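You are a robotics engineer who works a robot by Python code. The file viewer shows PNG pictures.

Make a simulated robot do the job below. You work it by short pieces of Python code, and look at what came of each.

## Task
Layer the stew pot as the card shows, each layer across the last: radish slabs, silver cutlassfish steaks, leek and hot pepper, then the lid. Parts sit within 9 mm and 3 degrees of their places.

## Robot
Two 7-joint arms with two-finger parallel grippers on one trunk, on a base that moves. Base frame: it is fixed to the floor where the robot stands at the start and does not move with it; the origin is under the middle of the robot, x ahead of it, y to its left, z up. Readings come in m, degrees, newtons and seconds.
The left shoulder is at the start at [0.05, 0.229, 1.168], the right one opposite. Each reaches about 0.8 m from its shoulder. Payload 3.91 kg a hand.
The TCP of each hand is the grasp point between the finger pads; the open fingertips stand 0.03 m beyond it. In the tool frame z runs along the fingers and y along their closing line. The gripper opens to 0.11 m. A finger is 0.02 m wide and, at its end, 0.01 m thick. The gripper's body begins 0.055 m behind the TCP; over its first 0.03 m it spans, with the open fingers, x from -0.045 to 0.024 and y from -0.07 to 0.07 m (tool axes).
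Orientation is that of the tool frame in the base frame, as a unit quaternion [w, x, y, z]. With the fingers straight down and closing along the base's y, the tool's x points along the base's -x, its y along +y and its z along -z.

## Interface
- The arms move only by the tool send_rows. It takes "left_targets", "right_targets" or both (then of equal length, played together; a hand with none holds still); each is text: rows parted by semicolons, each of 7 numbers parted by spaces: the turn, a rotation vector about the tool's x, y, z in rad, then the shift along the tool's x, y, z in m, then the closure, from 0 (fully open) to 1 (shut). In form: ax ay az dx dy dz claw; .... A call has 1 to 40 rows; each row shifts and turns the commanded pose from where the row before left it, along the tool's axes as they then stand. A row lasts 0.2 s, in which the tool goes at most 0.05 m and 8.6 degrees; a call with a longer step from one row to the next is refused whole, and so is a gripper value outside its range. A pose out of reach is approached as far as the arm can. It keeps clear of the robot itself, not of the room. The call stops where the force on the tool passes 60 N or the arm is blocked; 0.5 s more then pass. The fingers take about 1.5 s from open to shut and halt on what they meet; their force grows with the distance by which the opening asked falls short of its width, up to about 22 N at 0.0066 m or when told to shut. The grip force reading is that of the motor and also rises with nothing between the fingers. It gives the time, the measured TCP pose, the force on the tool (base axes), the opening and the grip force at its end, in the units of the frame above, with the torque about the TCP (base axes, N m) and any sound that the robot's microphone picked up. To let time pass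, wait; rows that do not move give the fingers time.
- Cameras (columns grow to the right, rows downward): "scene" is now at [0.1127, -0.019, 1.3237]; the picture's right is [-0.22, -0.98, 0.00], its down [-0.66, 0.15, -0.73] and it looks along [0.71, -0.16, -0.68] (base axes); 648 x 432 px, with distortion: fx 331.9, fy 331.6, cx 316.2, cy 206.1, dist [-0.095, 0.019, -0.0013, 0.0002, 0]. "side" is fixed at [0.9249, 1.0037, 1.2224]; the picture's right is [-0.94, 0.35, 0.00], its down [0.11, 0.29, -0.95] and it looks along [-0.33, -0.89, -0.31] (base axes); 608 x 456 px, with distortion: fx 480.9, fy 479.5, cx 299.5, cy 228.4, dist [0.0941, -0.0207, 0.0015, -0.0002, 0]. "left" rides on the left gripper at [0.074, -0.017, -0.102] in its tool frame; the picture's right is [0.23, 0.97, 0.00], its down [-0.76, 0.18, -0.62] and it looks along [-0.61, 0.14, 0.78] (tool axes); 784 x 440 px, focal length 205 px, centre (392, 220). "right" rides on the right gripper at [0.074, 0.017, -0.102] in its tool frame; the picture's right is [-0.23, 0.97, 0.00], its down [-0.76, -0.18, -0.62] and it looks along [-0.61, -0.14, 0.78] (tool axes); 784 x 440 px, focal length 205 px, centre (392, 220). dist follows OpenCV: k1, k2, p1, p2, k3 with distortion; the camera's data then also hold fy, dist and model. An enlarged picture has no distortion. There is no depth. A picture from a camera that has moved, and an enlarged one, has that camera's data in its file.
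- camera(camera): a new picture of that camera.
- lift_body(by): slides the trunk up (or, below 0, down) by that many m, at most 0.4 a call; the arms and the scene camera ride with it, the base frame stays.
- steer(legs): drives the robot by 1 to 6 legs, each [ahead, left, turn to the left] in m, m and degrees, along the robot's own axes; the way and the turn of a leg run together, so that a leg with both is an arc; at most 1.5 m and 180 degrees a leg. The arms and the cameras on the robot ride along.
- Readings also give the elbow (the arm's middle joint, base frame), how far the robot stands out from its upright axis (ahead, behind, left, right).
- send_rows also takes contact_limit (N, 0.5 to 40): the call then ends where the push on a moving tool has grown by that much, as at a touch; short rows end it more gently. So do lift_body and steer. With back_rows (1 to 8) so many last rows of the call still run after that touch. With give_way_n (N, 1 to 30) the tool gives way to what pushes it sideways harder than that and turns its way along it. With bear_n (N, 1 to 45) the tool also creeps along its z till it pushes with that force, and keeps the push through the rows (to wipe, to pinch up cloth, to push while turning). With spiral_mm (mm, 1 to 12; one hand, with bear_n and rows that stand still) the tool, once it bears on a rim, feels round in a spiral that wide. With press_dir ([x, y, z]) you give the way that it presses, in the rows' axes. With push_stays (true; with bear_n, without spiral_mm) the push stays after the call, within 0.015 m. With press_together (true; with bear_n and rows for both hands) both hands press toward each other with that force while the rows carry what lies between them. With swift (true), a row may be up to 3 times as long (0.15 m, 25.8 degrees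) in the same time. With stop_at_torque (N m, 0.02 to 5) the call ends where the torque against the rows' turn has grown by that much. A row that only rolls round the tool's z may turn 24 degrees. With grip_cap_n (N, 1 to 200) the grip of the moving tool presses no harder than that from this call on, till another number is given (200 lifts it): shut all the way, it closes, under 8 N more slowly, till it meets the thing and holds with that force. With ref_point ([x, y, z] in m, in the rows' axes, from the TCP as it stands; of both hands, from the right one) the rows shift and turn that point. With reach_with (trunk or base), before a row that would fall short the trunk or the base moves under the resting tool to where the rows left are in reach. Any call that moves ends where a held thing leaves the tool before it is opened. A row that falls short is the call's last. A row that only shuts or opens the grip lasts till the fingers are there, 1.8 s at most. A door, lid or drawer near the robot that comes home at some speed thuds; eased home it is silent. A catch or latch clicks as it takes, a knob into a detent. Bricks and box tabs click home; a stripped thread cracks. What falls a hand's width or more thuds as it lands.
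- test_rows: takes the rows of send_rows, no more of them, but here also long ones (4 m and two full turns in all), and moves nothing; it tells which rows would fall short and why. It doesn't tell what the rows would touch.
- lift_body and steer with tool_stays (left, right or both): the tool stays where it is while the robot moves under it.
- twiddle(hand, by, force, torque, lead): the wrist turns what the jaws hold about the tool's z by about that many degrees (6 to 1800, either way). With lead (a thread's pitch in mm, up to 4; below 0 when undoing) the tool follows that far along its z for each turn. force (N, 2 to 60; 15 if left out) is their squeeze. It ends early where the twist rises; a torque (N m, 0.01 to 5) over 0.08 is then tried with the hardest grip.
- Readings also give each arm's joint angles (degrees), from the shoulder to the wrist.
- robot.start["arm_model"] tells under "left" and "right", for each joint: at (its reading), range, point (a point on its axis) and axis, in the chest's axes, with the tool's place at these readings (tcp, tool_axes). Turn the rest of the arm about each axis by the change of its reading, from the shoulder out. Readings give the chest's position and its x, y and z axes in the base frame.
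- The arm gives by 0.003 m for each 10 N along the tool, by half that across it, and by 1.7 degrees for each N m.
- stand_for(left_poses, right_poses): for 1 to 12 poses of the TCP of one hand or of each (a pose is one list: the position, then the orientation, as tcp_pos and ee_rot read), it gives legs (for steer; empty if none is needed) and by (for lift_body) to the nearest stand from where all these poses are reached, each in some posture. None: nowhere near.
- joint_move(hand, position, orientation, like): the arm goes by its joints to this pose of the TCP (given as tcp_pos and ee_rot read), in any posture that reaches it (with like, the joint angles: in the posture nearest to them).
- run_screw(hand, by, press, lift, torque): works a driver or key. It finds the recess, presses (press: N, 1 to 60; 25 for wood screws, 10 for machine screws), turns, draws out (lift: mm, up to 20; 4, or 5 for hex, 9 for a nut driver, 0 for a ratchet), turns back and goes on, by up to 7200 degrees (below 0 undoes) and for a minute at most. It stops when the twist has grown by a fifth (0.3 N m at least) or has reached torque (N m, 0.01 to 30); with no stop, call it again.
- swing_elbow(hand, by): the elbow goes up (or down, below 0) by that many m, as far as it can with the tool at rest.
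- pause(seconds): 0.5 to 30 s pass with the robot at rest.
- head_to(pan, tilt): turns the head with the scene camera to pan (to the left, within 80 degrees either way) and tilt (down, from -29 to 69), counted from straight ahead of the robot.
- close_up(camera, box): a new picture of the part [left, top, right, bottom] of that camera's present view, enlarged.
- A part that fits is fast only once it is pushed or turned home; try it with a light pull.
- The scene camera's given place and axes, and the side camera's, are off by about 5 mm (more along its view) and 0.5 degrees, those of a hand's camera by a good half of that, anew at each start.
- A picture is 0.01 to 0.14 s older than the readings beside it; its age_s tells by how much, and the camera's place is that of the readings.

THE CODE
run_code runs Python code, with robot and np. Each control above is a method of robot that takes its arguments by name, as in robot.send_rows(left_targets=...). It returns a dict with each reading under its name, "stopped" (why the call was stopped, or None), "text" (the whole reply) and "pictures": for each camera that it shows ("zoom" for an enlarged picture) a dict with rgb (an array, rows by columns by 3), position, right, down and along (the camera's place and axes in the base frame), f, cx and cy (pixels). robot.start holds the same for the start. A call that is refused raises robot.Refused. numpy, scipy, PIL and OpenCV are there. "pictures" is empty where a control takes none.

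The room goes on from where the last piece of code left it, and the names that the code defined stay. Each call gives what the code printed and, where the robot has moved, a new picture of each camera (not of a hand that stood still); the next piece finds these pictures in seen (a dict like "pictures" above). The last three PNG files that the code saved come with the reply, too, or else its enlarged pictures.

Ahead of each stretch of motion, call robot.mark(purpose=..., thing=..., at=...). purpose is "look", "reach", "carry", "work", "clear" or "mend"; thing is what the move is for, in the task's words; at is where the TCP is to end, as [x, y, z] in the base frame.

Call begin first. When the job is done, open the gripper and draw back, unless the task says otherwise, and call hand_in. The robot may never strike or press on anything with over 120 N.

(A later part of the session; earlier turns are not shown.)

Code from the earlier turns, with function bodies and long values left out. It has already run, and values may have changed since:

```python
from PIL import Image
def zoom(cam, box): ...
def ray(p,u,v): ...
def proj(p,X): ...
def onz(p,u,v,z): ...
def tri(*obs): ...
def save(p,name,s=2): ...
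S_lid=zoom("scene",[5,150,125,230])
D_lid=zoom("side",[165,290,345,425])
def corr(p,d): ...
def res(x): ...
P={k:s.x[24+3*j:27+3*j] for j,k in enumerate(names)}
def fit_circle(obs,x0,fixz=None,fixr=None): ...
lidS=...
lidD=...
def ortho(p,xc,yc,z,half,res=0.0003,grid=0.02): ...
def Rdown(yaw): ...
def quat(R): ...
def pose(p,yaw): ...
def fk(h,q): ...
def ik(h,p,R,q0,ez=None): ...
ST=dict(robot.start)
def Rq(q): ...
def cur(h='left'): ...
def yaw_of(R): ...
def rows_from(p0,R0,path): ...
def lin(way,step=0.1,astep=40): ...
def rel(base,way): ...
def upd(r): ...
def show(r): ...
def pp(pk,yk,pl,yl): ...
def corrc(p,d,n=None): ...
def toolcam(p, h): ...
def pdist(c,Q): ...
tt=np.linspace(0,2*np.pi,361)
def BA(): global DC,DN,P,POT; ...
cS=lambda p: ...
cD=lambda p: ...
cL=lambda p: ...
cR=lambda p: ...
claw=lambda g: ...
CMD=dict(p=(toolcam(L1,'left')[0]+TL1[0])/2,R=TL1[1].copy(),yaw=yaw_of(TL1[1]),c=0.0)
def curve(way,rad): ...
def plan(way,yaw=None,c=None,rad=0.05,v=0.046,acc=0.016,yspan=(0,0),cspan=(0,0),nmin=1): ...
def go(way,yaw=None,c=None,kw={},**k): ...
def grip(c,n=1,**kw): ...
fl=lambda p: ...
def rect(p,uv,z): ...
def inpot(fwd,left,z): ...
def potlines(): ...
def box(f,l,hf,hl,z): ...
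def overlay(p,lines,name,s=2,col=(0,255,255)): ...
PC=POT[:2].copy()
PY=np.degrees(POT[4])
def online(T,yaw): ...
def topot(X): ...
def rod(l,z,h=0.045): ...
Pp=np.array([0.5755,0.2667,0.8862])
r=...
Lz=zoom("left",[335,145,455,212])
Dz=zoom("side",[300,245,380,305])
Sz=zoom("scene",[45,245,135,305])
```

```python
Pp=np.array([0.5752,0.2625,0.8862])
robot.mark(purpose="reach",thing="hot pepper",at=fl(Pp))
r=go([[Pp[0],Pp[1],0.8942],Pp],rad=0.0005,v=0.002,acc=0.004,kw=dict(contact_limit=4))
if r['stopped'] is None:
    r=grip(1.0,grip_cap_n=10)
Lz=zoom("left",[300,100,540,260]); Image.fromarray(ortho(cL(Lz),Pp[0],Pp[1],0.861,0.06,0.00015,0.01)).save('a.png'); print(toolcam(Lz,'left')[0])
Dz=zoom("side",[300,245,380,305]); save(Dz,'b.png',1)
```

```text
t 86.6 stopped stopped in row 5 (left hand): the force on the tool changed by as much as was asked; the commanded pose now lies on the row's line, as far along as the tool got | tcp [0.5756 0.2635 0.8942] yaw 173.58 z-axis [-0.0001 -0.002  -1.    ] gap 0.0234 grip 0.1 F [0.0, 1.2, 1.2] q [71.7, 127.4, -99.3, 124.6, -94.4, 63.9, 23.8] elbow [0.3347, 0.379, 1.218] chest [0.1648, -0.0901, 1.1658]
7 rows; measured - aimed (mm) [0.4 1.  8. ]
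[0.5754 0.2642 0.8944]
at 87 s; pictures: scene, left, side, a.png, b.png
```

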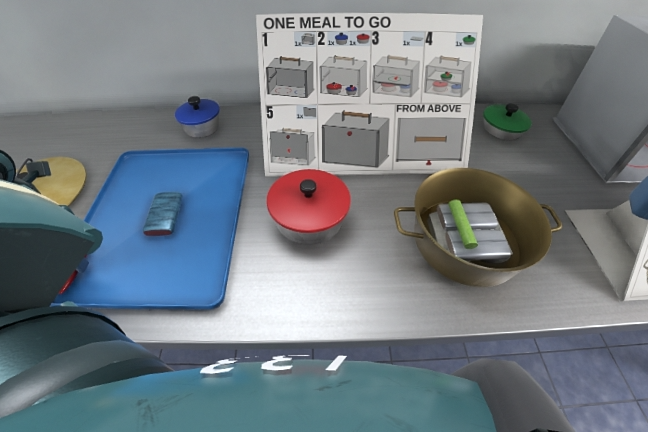

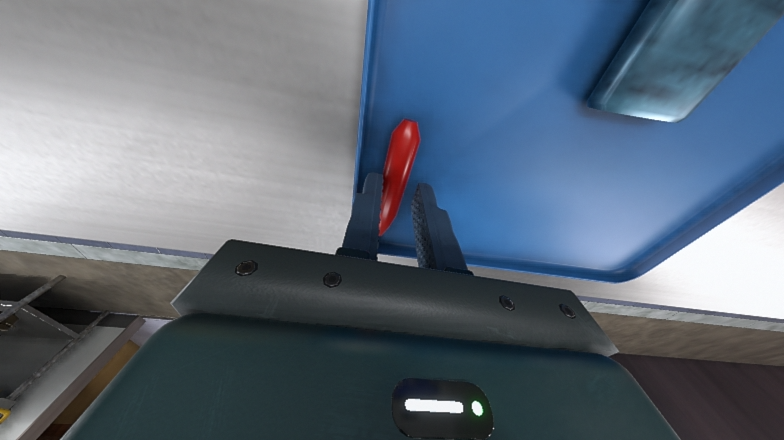

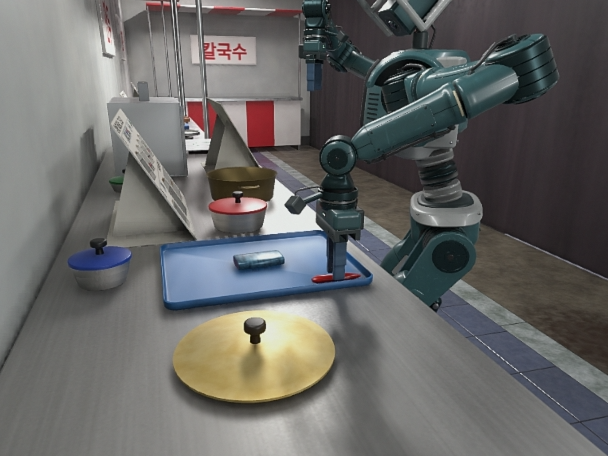

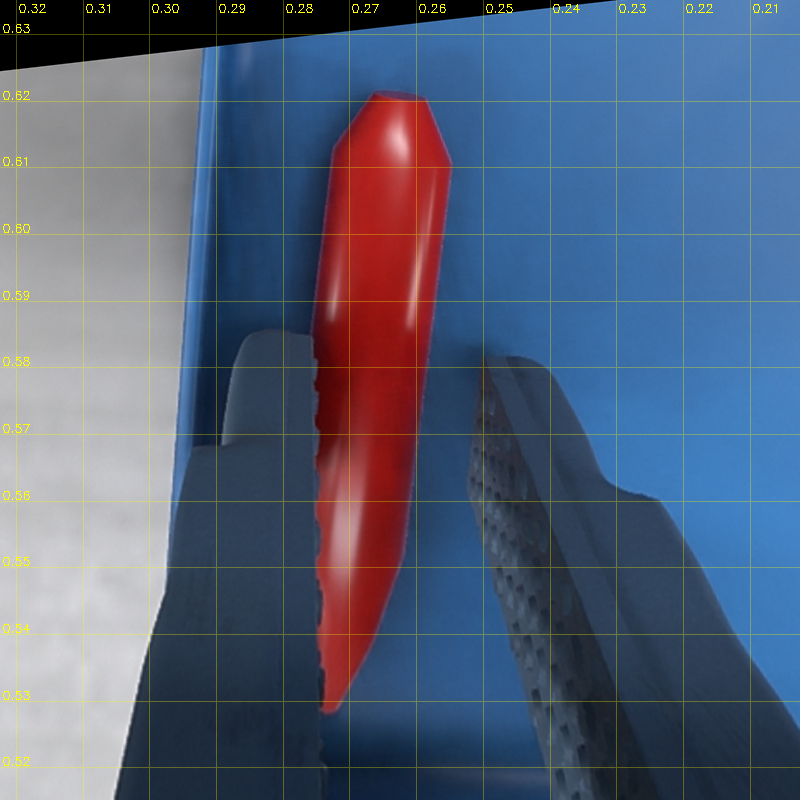

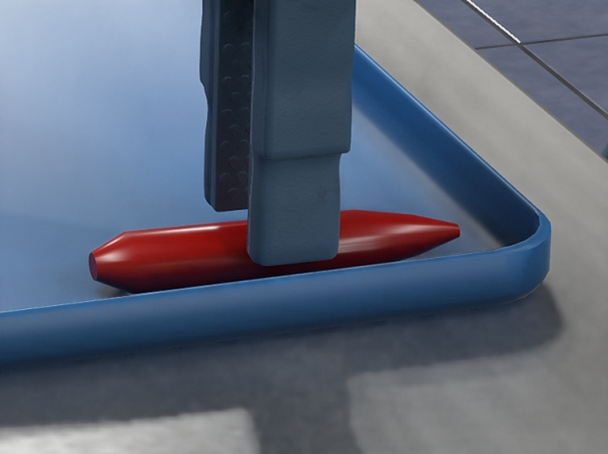

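```python
online(Pp,-186.3)
Pp=np.array([0.5752,0.2641,0.8862])
robot.mark(purpose="reach",thing="hot pepper",at=fl(Pp))
r=go([[Pp[0],Pp[1],0.8944],Pp],rad=0.0005,v=0.002,acc=0.004,kw=dict(contact_limit=4))
if r['stopped'] is None:
    r=grip(1.0,grip_cap_n=10)
Lz=zoom("left",[300,100,540,260]); Image.fromarray(ortho(cL(Lz),Pp[0],Pp[1],0.861,0.06,0.00015,0.01)).save('a.png'); print(toolcam(Lz,'left')[0])
Dz=zoom("side",[300,245,380,305]); save(Dz,'b.png',1)
```

```text
t 88.0 stopped None | tcp [0.5765 0.2642 0.8875] yaw 173.58 z-axis [-0.0001 -0.002  -1.    ] gap 0.0235 grip 0.1 F [0.1, 0.3, 0.1] q [71.5, 126.6, -100.9, 123.9, -95.3, 62.3, 24.0] elbow [0.3365, 0.3808, 1.2147] chest [0.1648, -0.09, 1.1659]
5 rows; measured - aimed (mm) [1.3 0.1 1.3]
t 88.9 stopped None | tcp [0.5765 0.2642 0.8875] yaw 173.58 z-axis [-0.0001 -0.002  -1.    ] gap 0.0173 grip 8.4 F [0.4, -0.3, -0.8] q [71.5, 126.6, -100.9, 123.9, -95.3, 62.3, 24.0] elbow [0.3365, 0.3808, 1.2147] chest [0.1648, -0.0901, 1.1659]
[0.575  0.2643 0.8848]
at 89 s; pictures: scene, left, side, a.png, b.png
```

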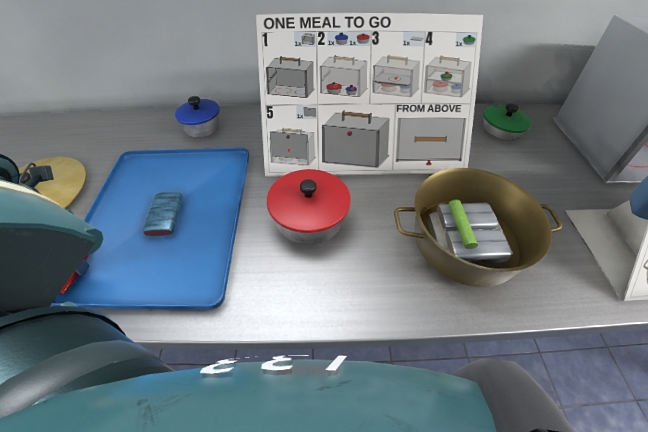

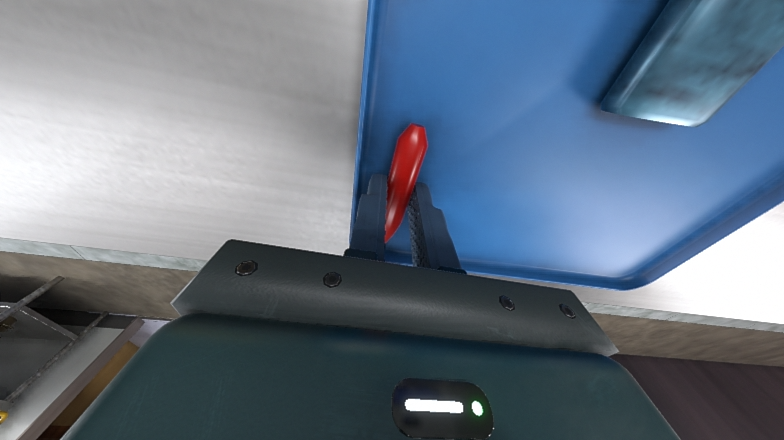

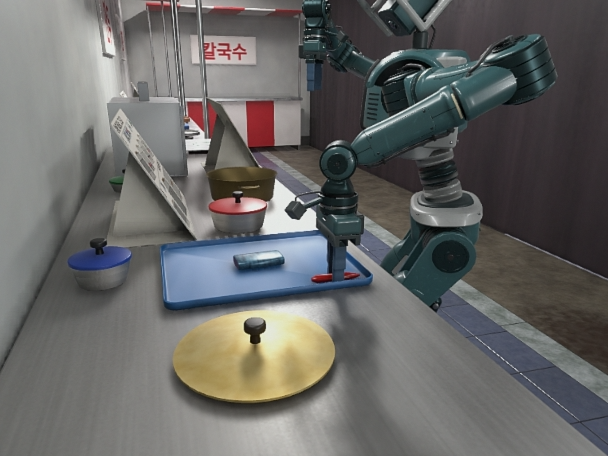

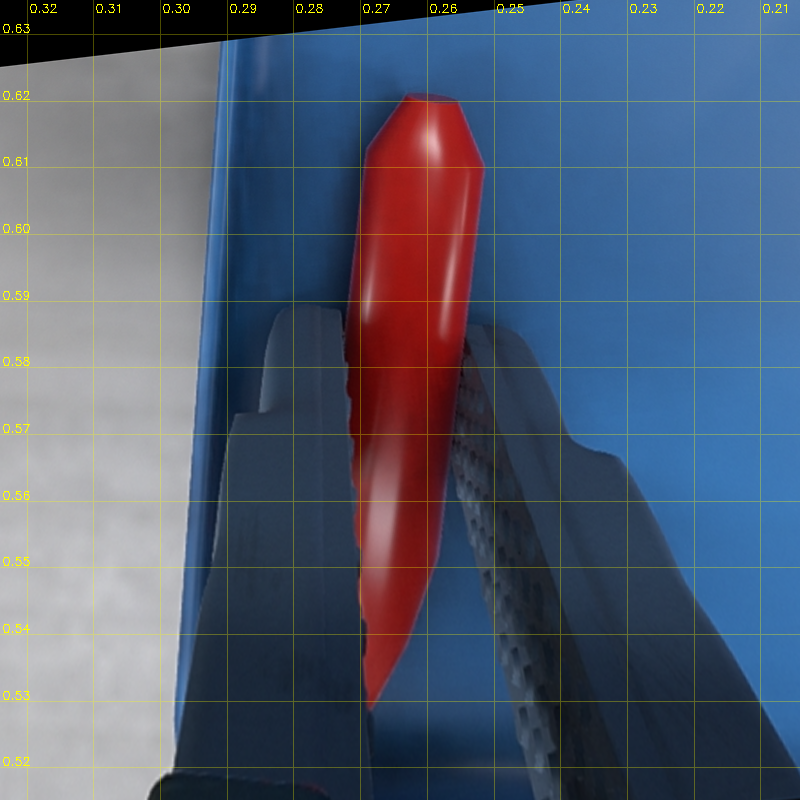

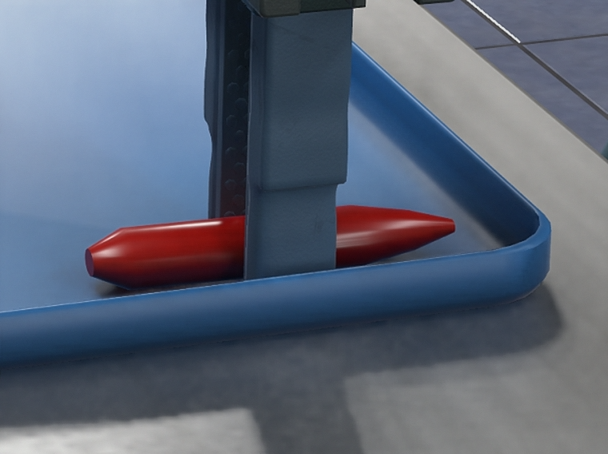

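```python
T=inpot(-0.001,-0.022,0.921)
robot.mark(purpose="carry",thing="hot pepper",at=fl(T))
r=go([[Pp[0],Pp[1],0.99],[0.63,-0.05,1.005],[T[0],T[1],1.005],[T[0],T[1],0.94]],yaw=PY-360,rad=[0.06,0.15,0.04],yspan=(0.045,0.06))
z=0.94-0.0245
L2=zoom("left",[260,90,560,258]); overlay(cL(L2),[box(0,-0.022,0.046,0.009,z),box(0,0.022,0.045,0.01,0.899)]+[box(s*0.0305,0,0.0265,0.045,0.886) for s in(1,-1)],'a.png')
Sz=zoom("scene",[385,162,577,290]); overlay(cS(Sz),potlines()+[rod(-0.022,z,0.046)],'b.png')
L5=zoom("left",[130,30,660,327]); overlay(cL(L5),potlines(),'c.png')
```

```text
t 94.7 stopped None | tcp [ 0.5808 -0.4223  0.9406] yaw -3.78 z-axis [ 0.0019 -0.0041 -1.    ] gap 0.0175 grip 8.6 F [-0.6, -0.5, 0.3] q [82.2, -3.0, -83.9, 56.2, -100.1, 90.7, -92.2] elbow [0.5674, -0.1176, 1.1296] chest [0.1649, -0.0892, 1.1663]
27 rows; measured - aimed (mm) [2.1281 1.111  0.6   ]
at 95 s; pictures: scene, left, side, a.png, b.png, c.png
```

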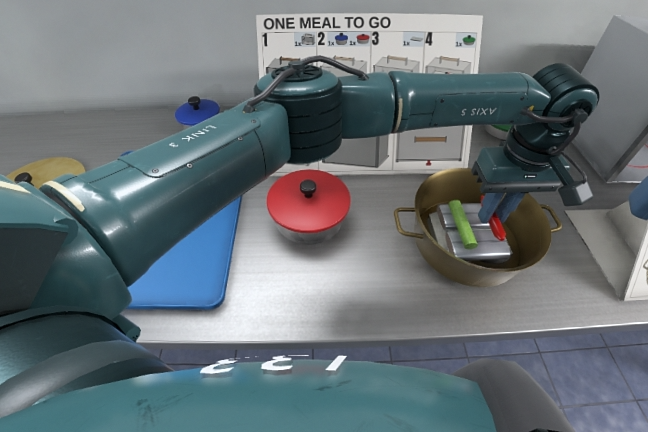

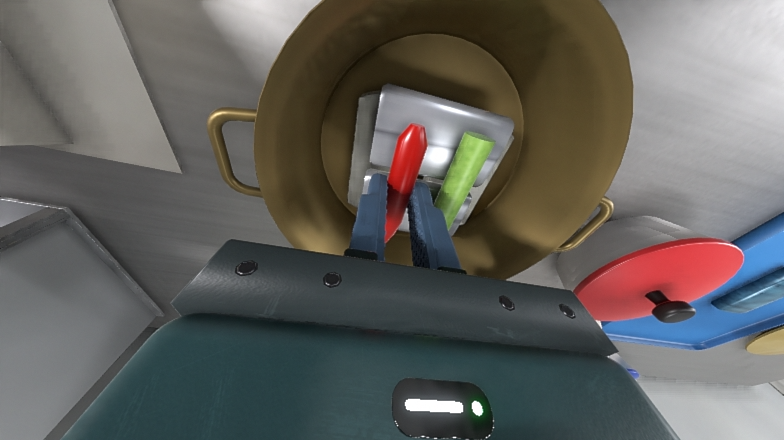

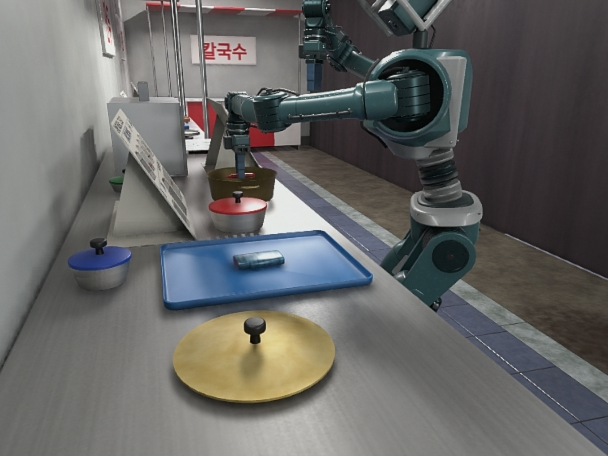

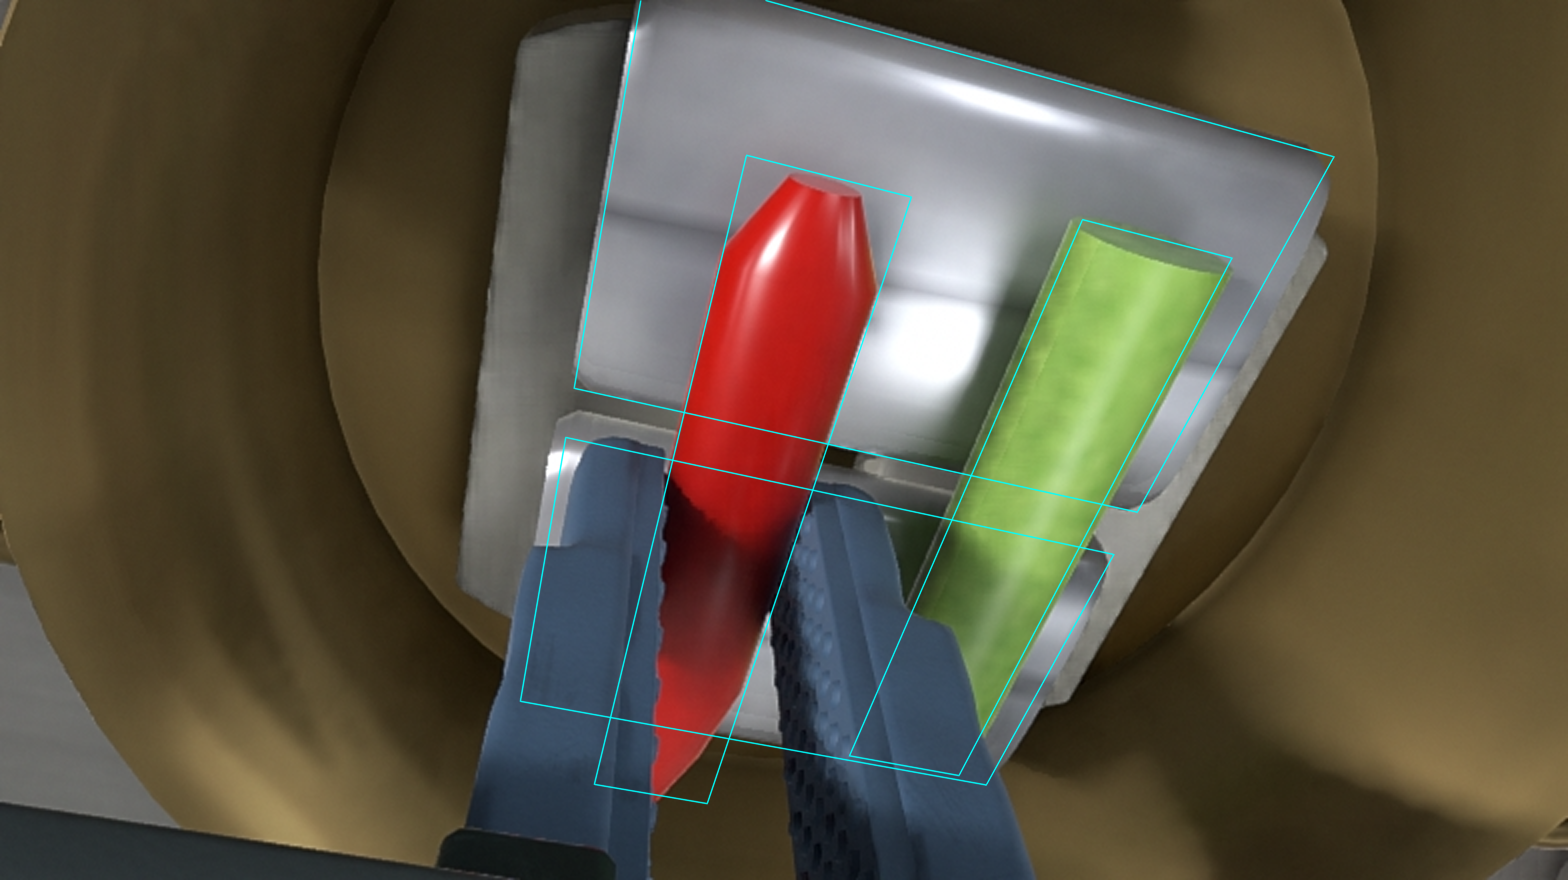

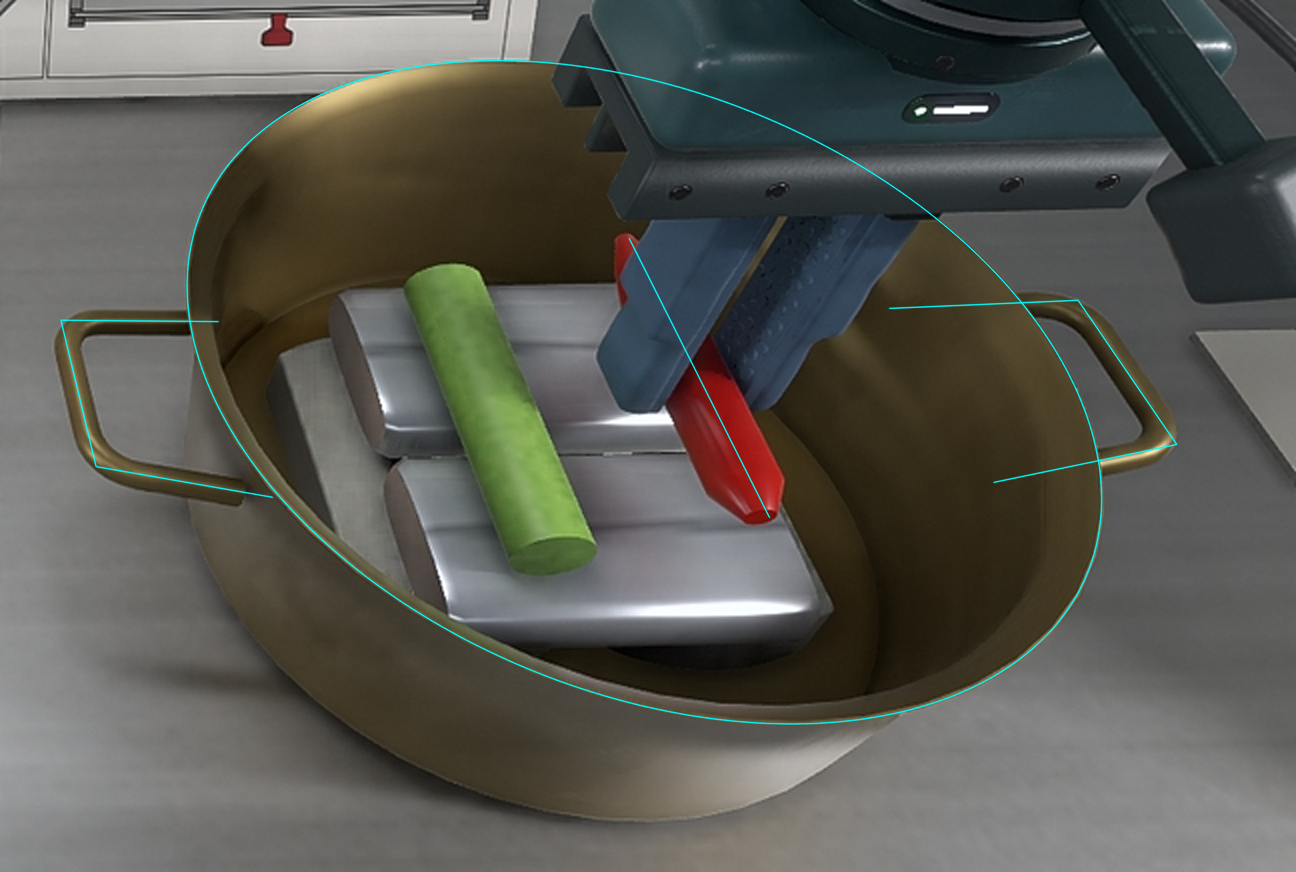

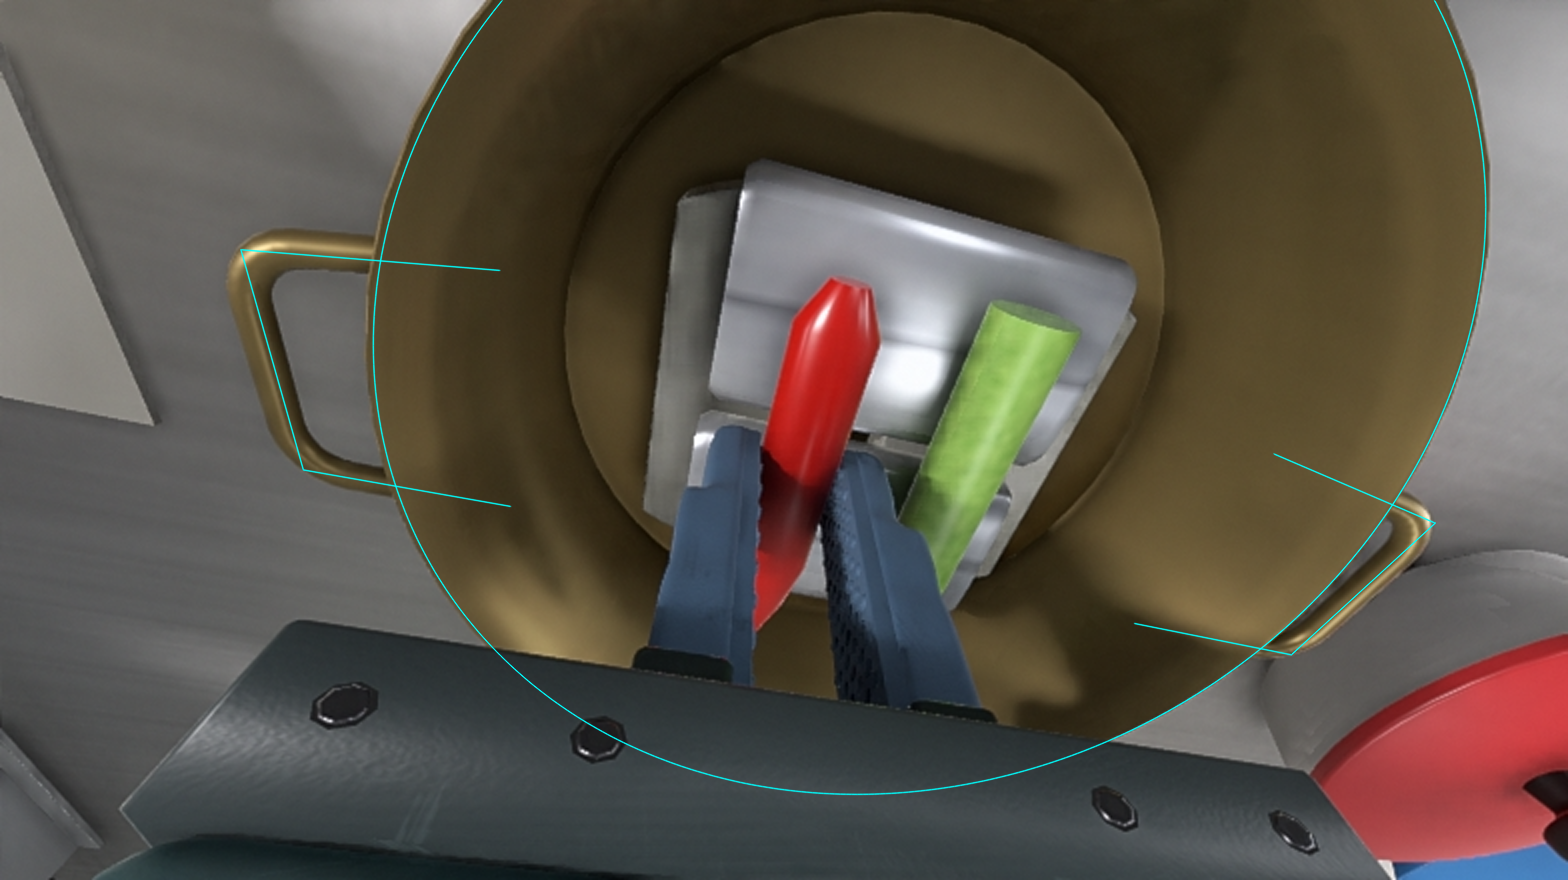

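```python
r=go([[T[0],T[1],0.917]],v=0.003,acc=0.0015,kw=dict(contact_limit=2.2))
if r['stopped']: online(T,PY-360)
assert cur()[0][2]<0.926
robot.mark(purpose="clear",thing="hot pepper",at=fl(T))
r=robot.send_rows(left_targets=';'.join('0 0 0 0 0 0 %.4f'%claw(g) for g in(0.0168,0.0168,0.0205,0.024,0.024))); show(r); CMD['c']=claw(0.024)
g,e=fit_circle([(cS(S_lid),lidS[6:]),(cD(D_lid),lidD[6:]+lidD[:1])],[0.777,0.438,0.86,0.107]); print('lid',g,e,P['knob'])
Kn=np.array([0.776,0.4372,0.908])
robot.mark(purpose="reach",thing="lid",at=fl(Kn))
r=go([[T[0],T[1],1.0],[0.65,-0.03,1.0],[Kn[0],Kn[1],0.99],[Kn[0],Kn[1],0.945]],yaw=-270,c=claw(0.048),rad=[0.045,0.15,0.04],yspan=(0.08,0.03),cspan=(0.12,0.4),acc=0.012)
Lz=zoom("left",[200,10,620,246])
circ=lambda c,R,z:np.stack([c[0]+R*np.cos(tt),c[1]+R*np.sin(tt),z+0*tt],1)
overlay(cL(Lz),[circ(Kn,0.107,0.859),circ(Kn,0.014,0.895)],'a.png')
Sz=zoom("scene",[385,162,577,290]); overlay(cS(Sz),potlines()+[rod(0.022,0.899),rod(-0.022,0.897,0.046)],'b.png')
Rz=zoom("right",[400,150,530,240]); overlay(cR(Rz),potlines()+[rod(0.022,0.899),rod(-0.022,0.897,0.046)],'c.png')
```

```text
t 97.1 stopped stopped in row 9 (left hand): the force on the tool changed by as much as was asked; the commanded pose now lies on the row's line, as far along as the tool got | tcp [ 0.5799 -0.4221  0.9231] yaw -3.78 z-axis [ 0.0001  0.004  -1.    ] gap 0.0175 grip 8.3 F [-0.1, -0.2, 1.3] q [80.8, -3.7, -85.0, 54.7, -100.7, 89.4, -92.8] elbow [0.5636, -0.1247, 1.1205] chest [0.1648, -0.0891, 1.1663]
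10 rows; measured - aimed (mm) [1.2281 1.311  6.1   ]
t 98.2 stopped None | tcp [ 0.5801 -0.422   0.9231] yaw -3.78 z-axis [ 0.0001  0.004  -1.    ] gap 0.0238 grip 0.1 F [-0.2, 0.4, 0.1] q [80.8, -3.7, -85.0, 54.7, -100.7, 89.4, -92.8] elbow [0.561, -0.1248, 1.1217] chest [0.1649, -0.0892, 1.1663]
lid [0.7763 0.4382 0.8591 0.1082] [ 0.9 -0.3  0.5 -1.2 -0.  -0.9 -0.   1.4 -0.5  0.9 -0.3 -0.4 -0.4] [0.7758 0.4371 0.8981]
t 103.6 stopped None | tcp [0.7766 0.4389 0.9429] yaw 90.32 z-axis [-0.0085 -0.0029 -1.    ] gap 0.0469 grip 0.0 F [0.5, -0.4, 1.1] q [67.2, 94.8, -80.2, 46.6, -79.7, 82.2, -105.5] elbow [0.4934, 0.3379, 1.1735] chest [0.1639, -0.09, 1.1672]
25 rows; measured - aimed (mm) [ 0.6  1.7 -2.1]
at 104 s; pictures: scene, left, side, a.png, b.png, c.png
```

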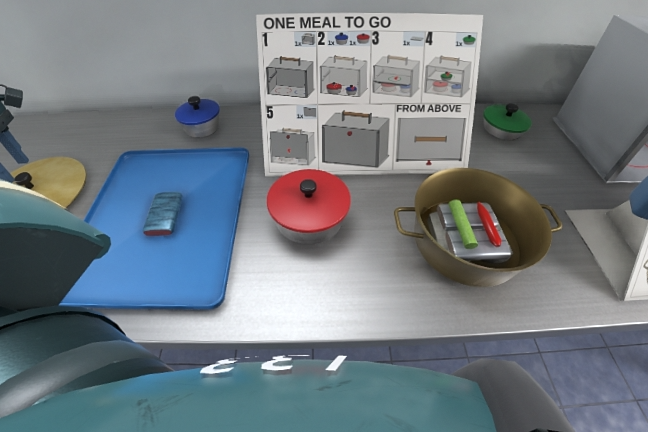

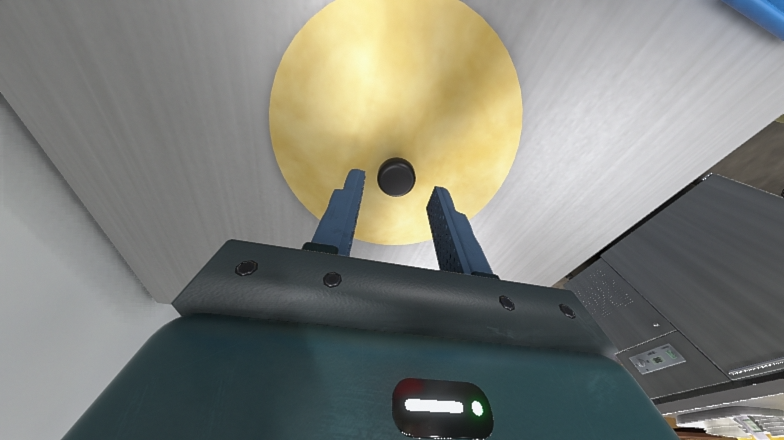

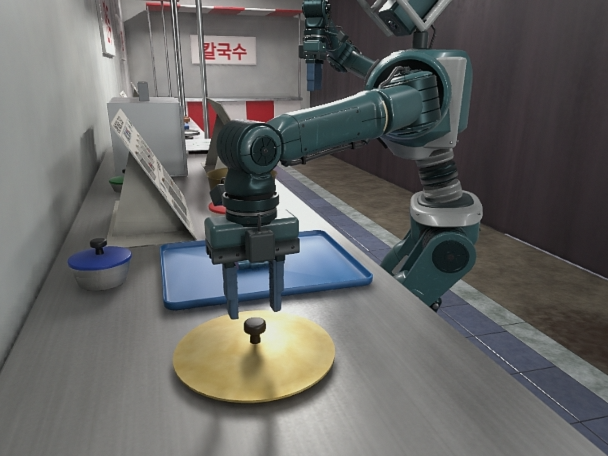

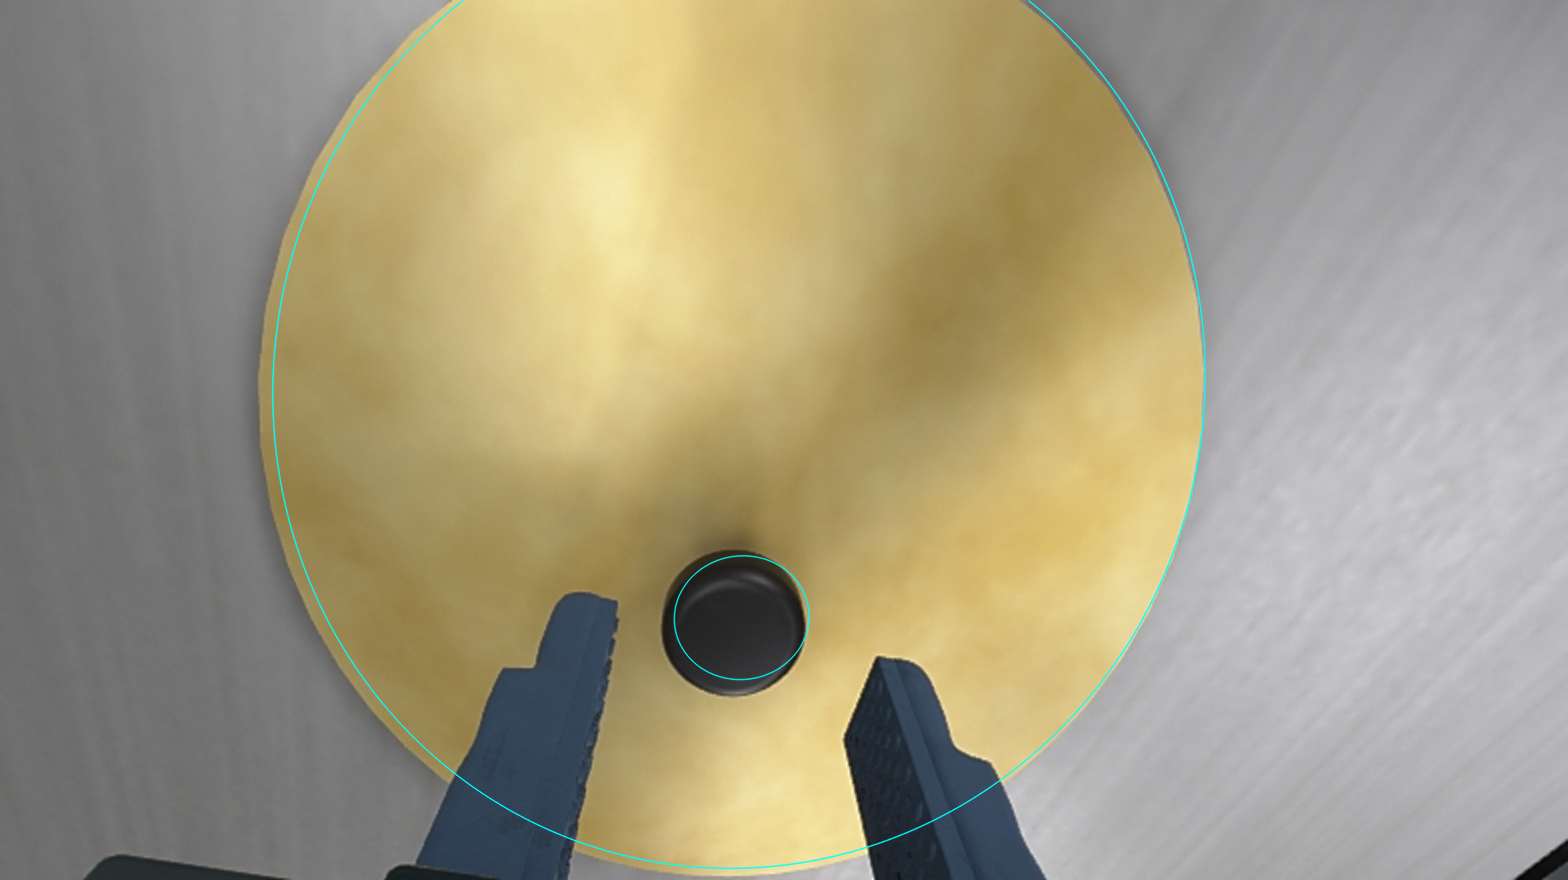

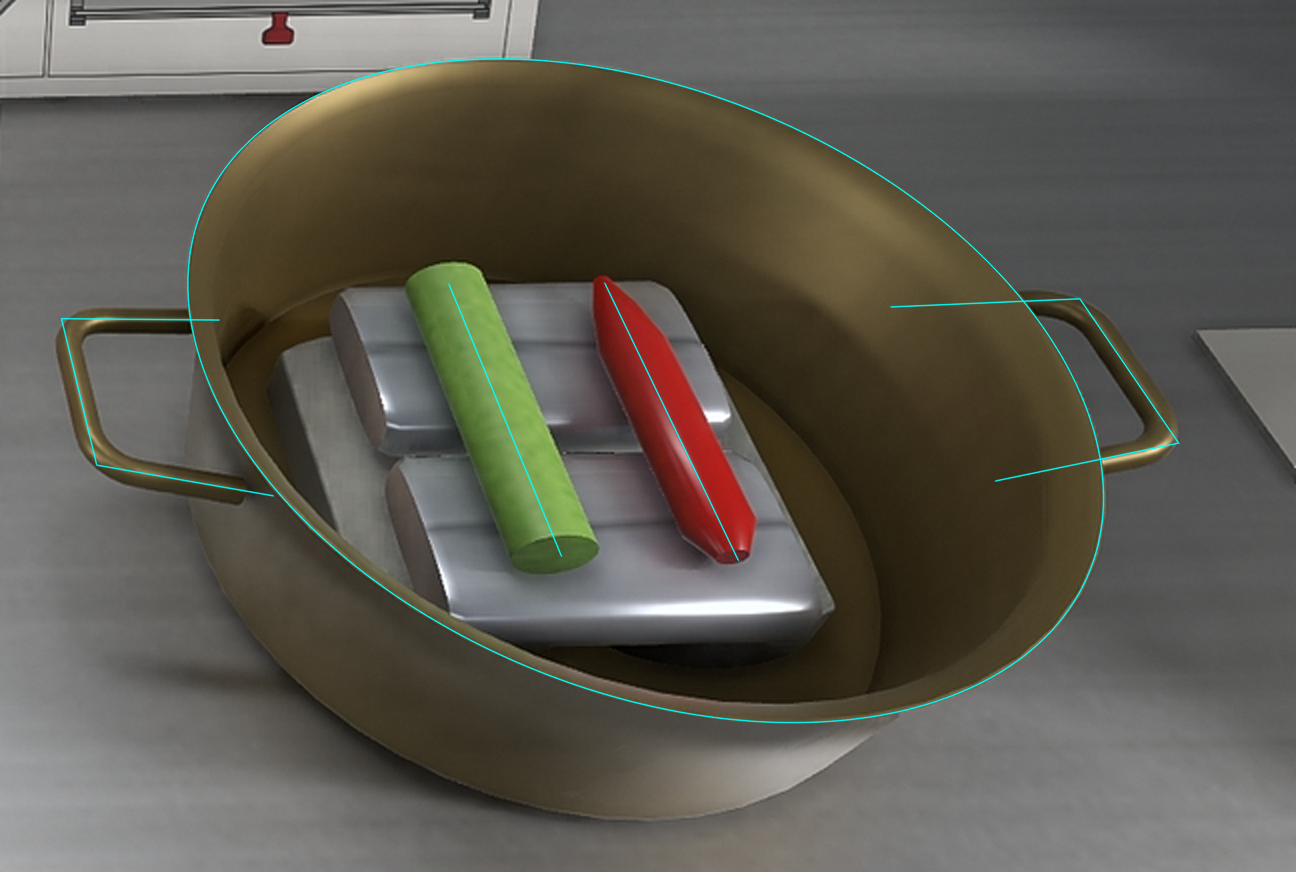

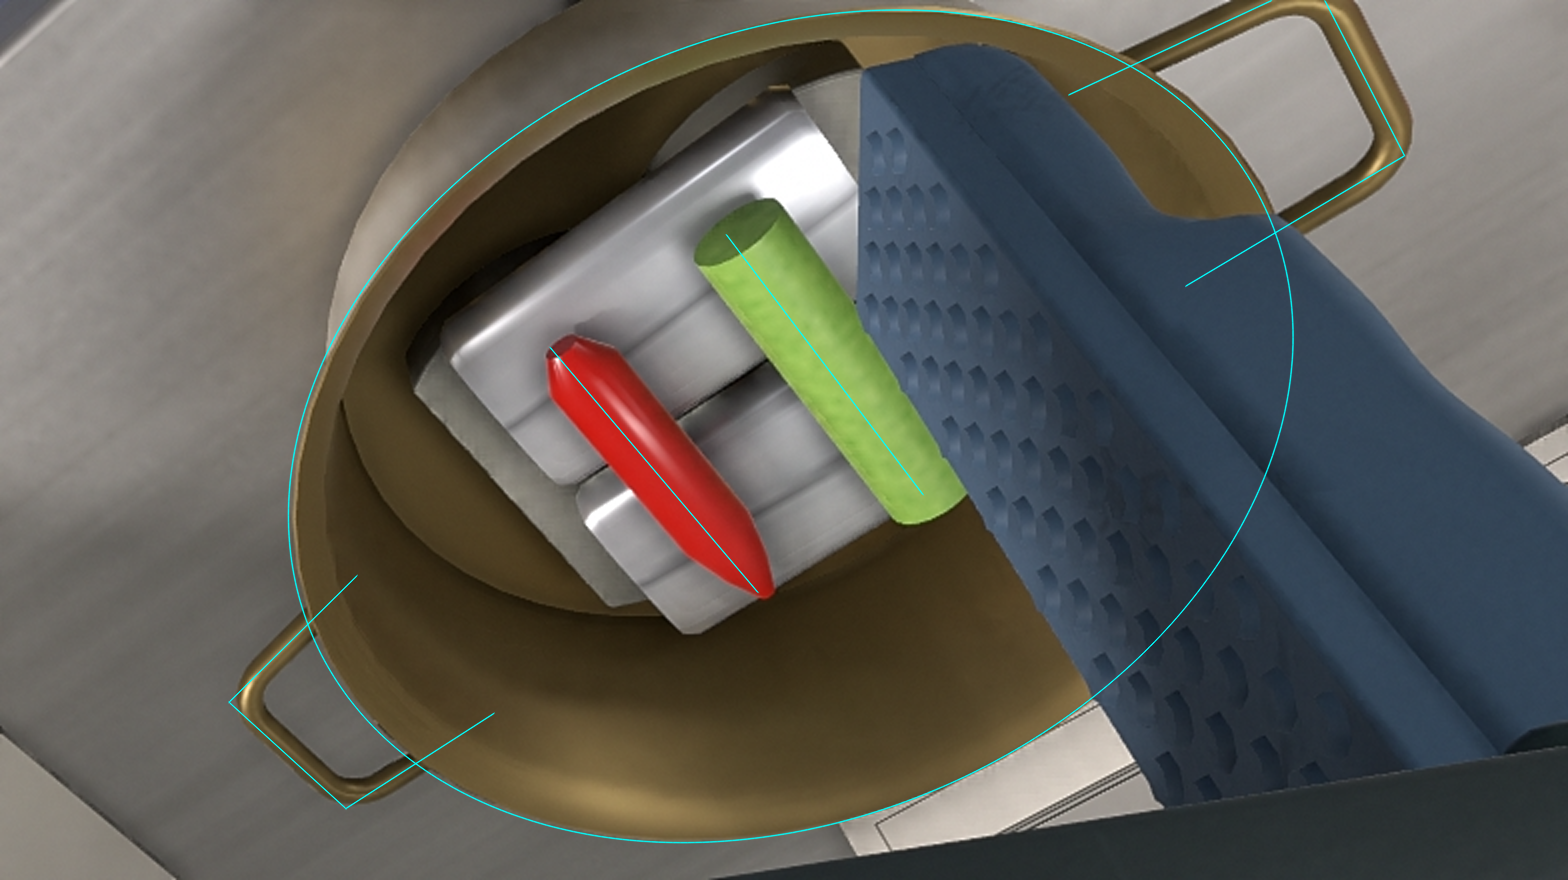

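```python
print(toolcam(Lz,'left')[0], onz(cL(Lz),734/2,623/2,0.893))
Kn=np.array([0.7773,0.4377,0.909])
r=go([Kn],v=0.014,acc=0.008)
r=grip(1.0,grip_cap_n=200); zg=cur()[0][2]
assert 0.025<ST['left_finger_gap']<0.033
T=inpot(-0.0008,0.0,0.977)
robot.mark(purpose="carry",thing="lid",at=fl(T))
r=go([[Kn[0],Kn[1],1.0],[0.645,0.03,1.03],[T[0],T[1],1.03],[T[0],T[1],0.995]],rad=[0.07,0.15,0.05],acc=0.01,v=0.042)
z=cur()[0][2]-(zg-0.859)
Lz=zoom("left",[170,10,650,280]); overlay(cL(Lz),potlines()[1:]+[circ(PC,0.108,z)],'a.png')
Sz=zoom("scene",[385,150,577,278]); overlay(cS(Sz),potlines()+[circ(PC,0.108,z)],'b.png')
Dz=zoom("side",[190,135,294,213]); overlay(cD(Dz),[circ(PC,0.108,z)],'c.png')
```

```text
[0.777  0.4388 0.9444] [0.7771 0.4389 0.893 ]
t 104.7 stopped None | tcp [0.778  0.4382 0.9078] yaw 90.32 z-axis [-0.0057 -0.     -1.    ] gap 0.0469 grip 0.0 F [-0.3, -1.1, 0.0] q [63.4, 92.5, -85.1, 44.3, -73.4, 76.1, -107.1] elbow [0.5065, 0.3345, 1.166] chest [0.1638, -0.09, 1.1672]
4 rows; measured - aimed (mm) [ 0.7  0.5 -1.2]
t 105.5 stopped None | tcp [0.7782 0.4382 0.9077] yaw 90.32 z-axis [-0.0057 -0.     -1.    ] gap 0.0286 grip 21.9 F [-1.2, 0.0, -0.2] q [63.4, 92.5, -85.1, 44.2, -73.4, 76.1, -107.1] elbow [0.5065, 0.3345, 1.166] chest [0.1638, -0.09, 1.1672]
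t 111.3 stopped None | tcp [ 0.5819 -0.4022  0.9938] yaw 90.32 z-axis [-0.0057 -0.     -1.    ] gap 0.0282 grip 22.5 F [-0.3, -0.2, -0.9] q [88.2, 1.7, -83.0, 63.8, -94.5, 95.4, 5.0] elbow [0.5865, -0.1011, 1.1593] chest [0.165, -0.0899, 1.165]
27 rows; measured - aimed (mm) [ 1.5683 -0.7272 -1.2   ]
at 111 s; pictures: scene, left, side, a.png, b.png, c.png
```

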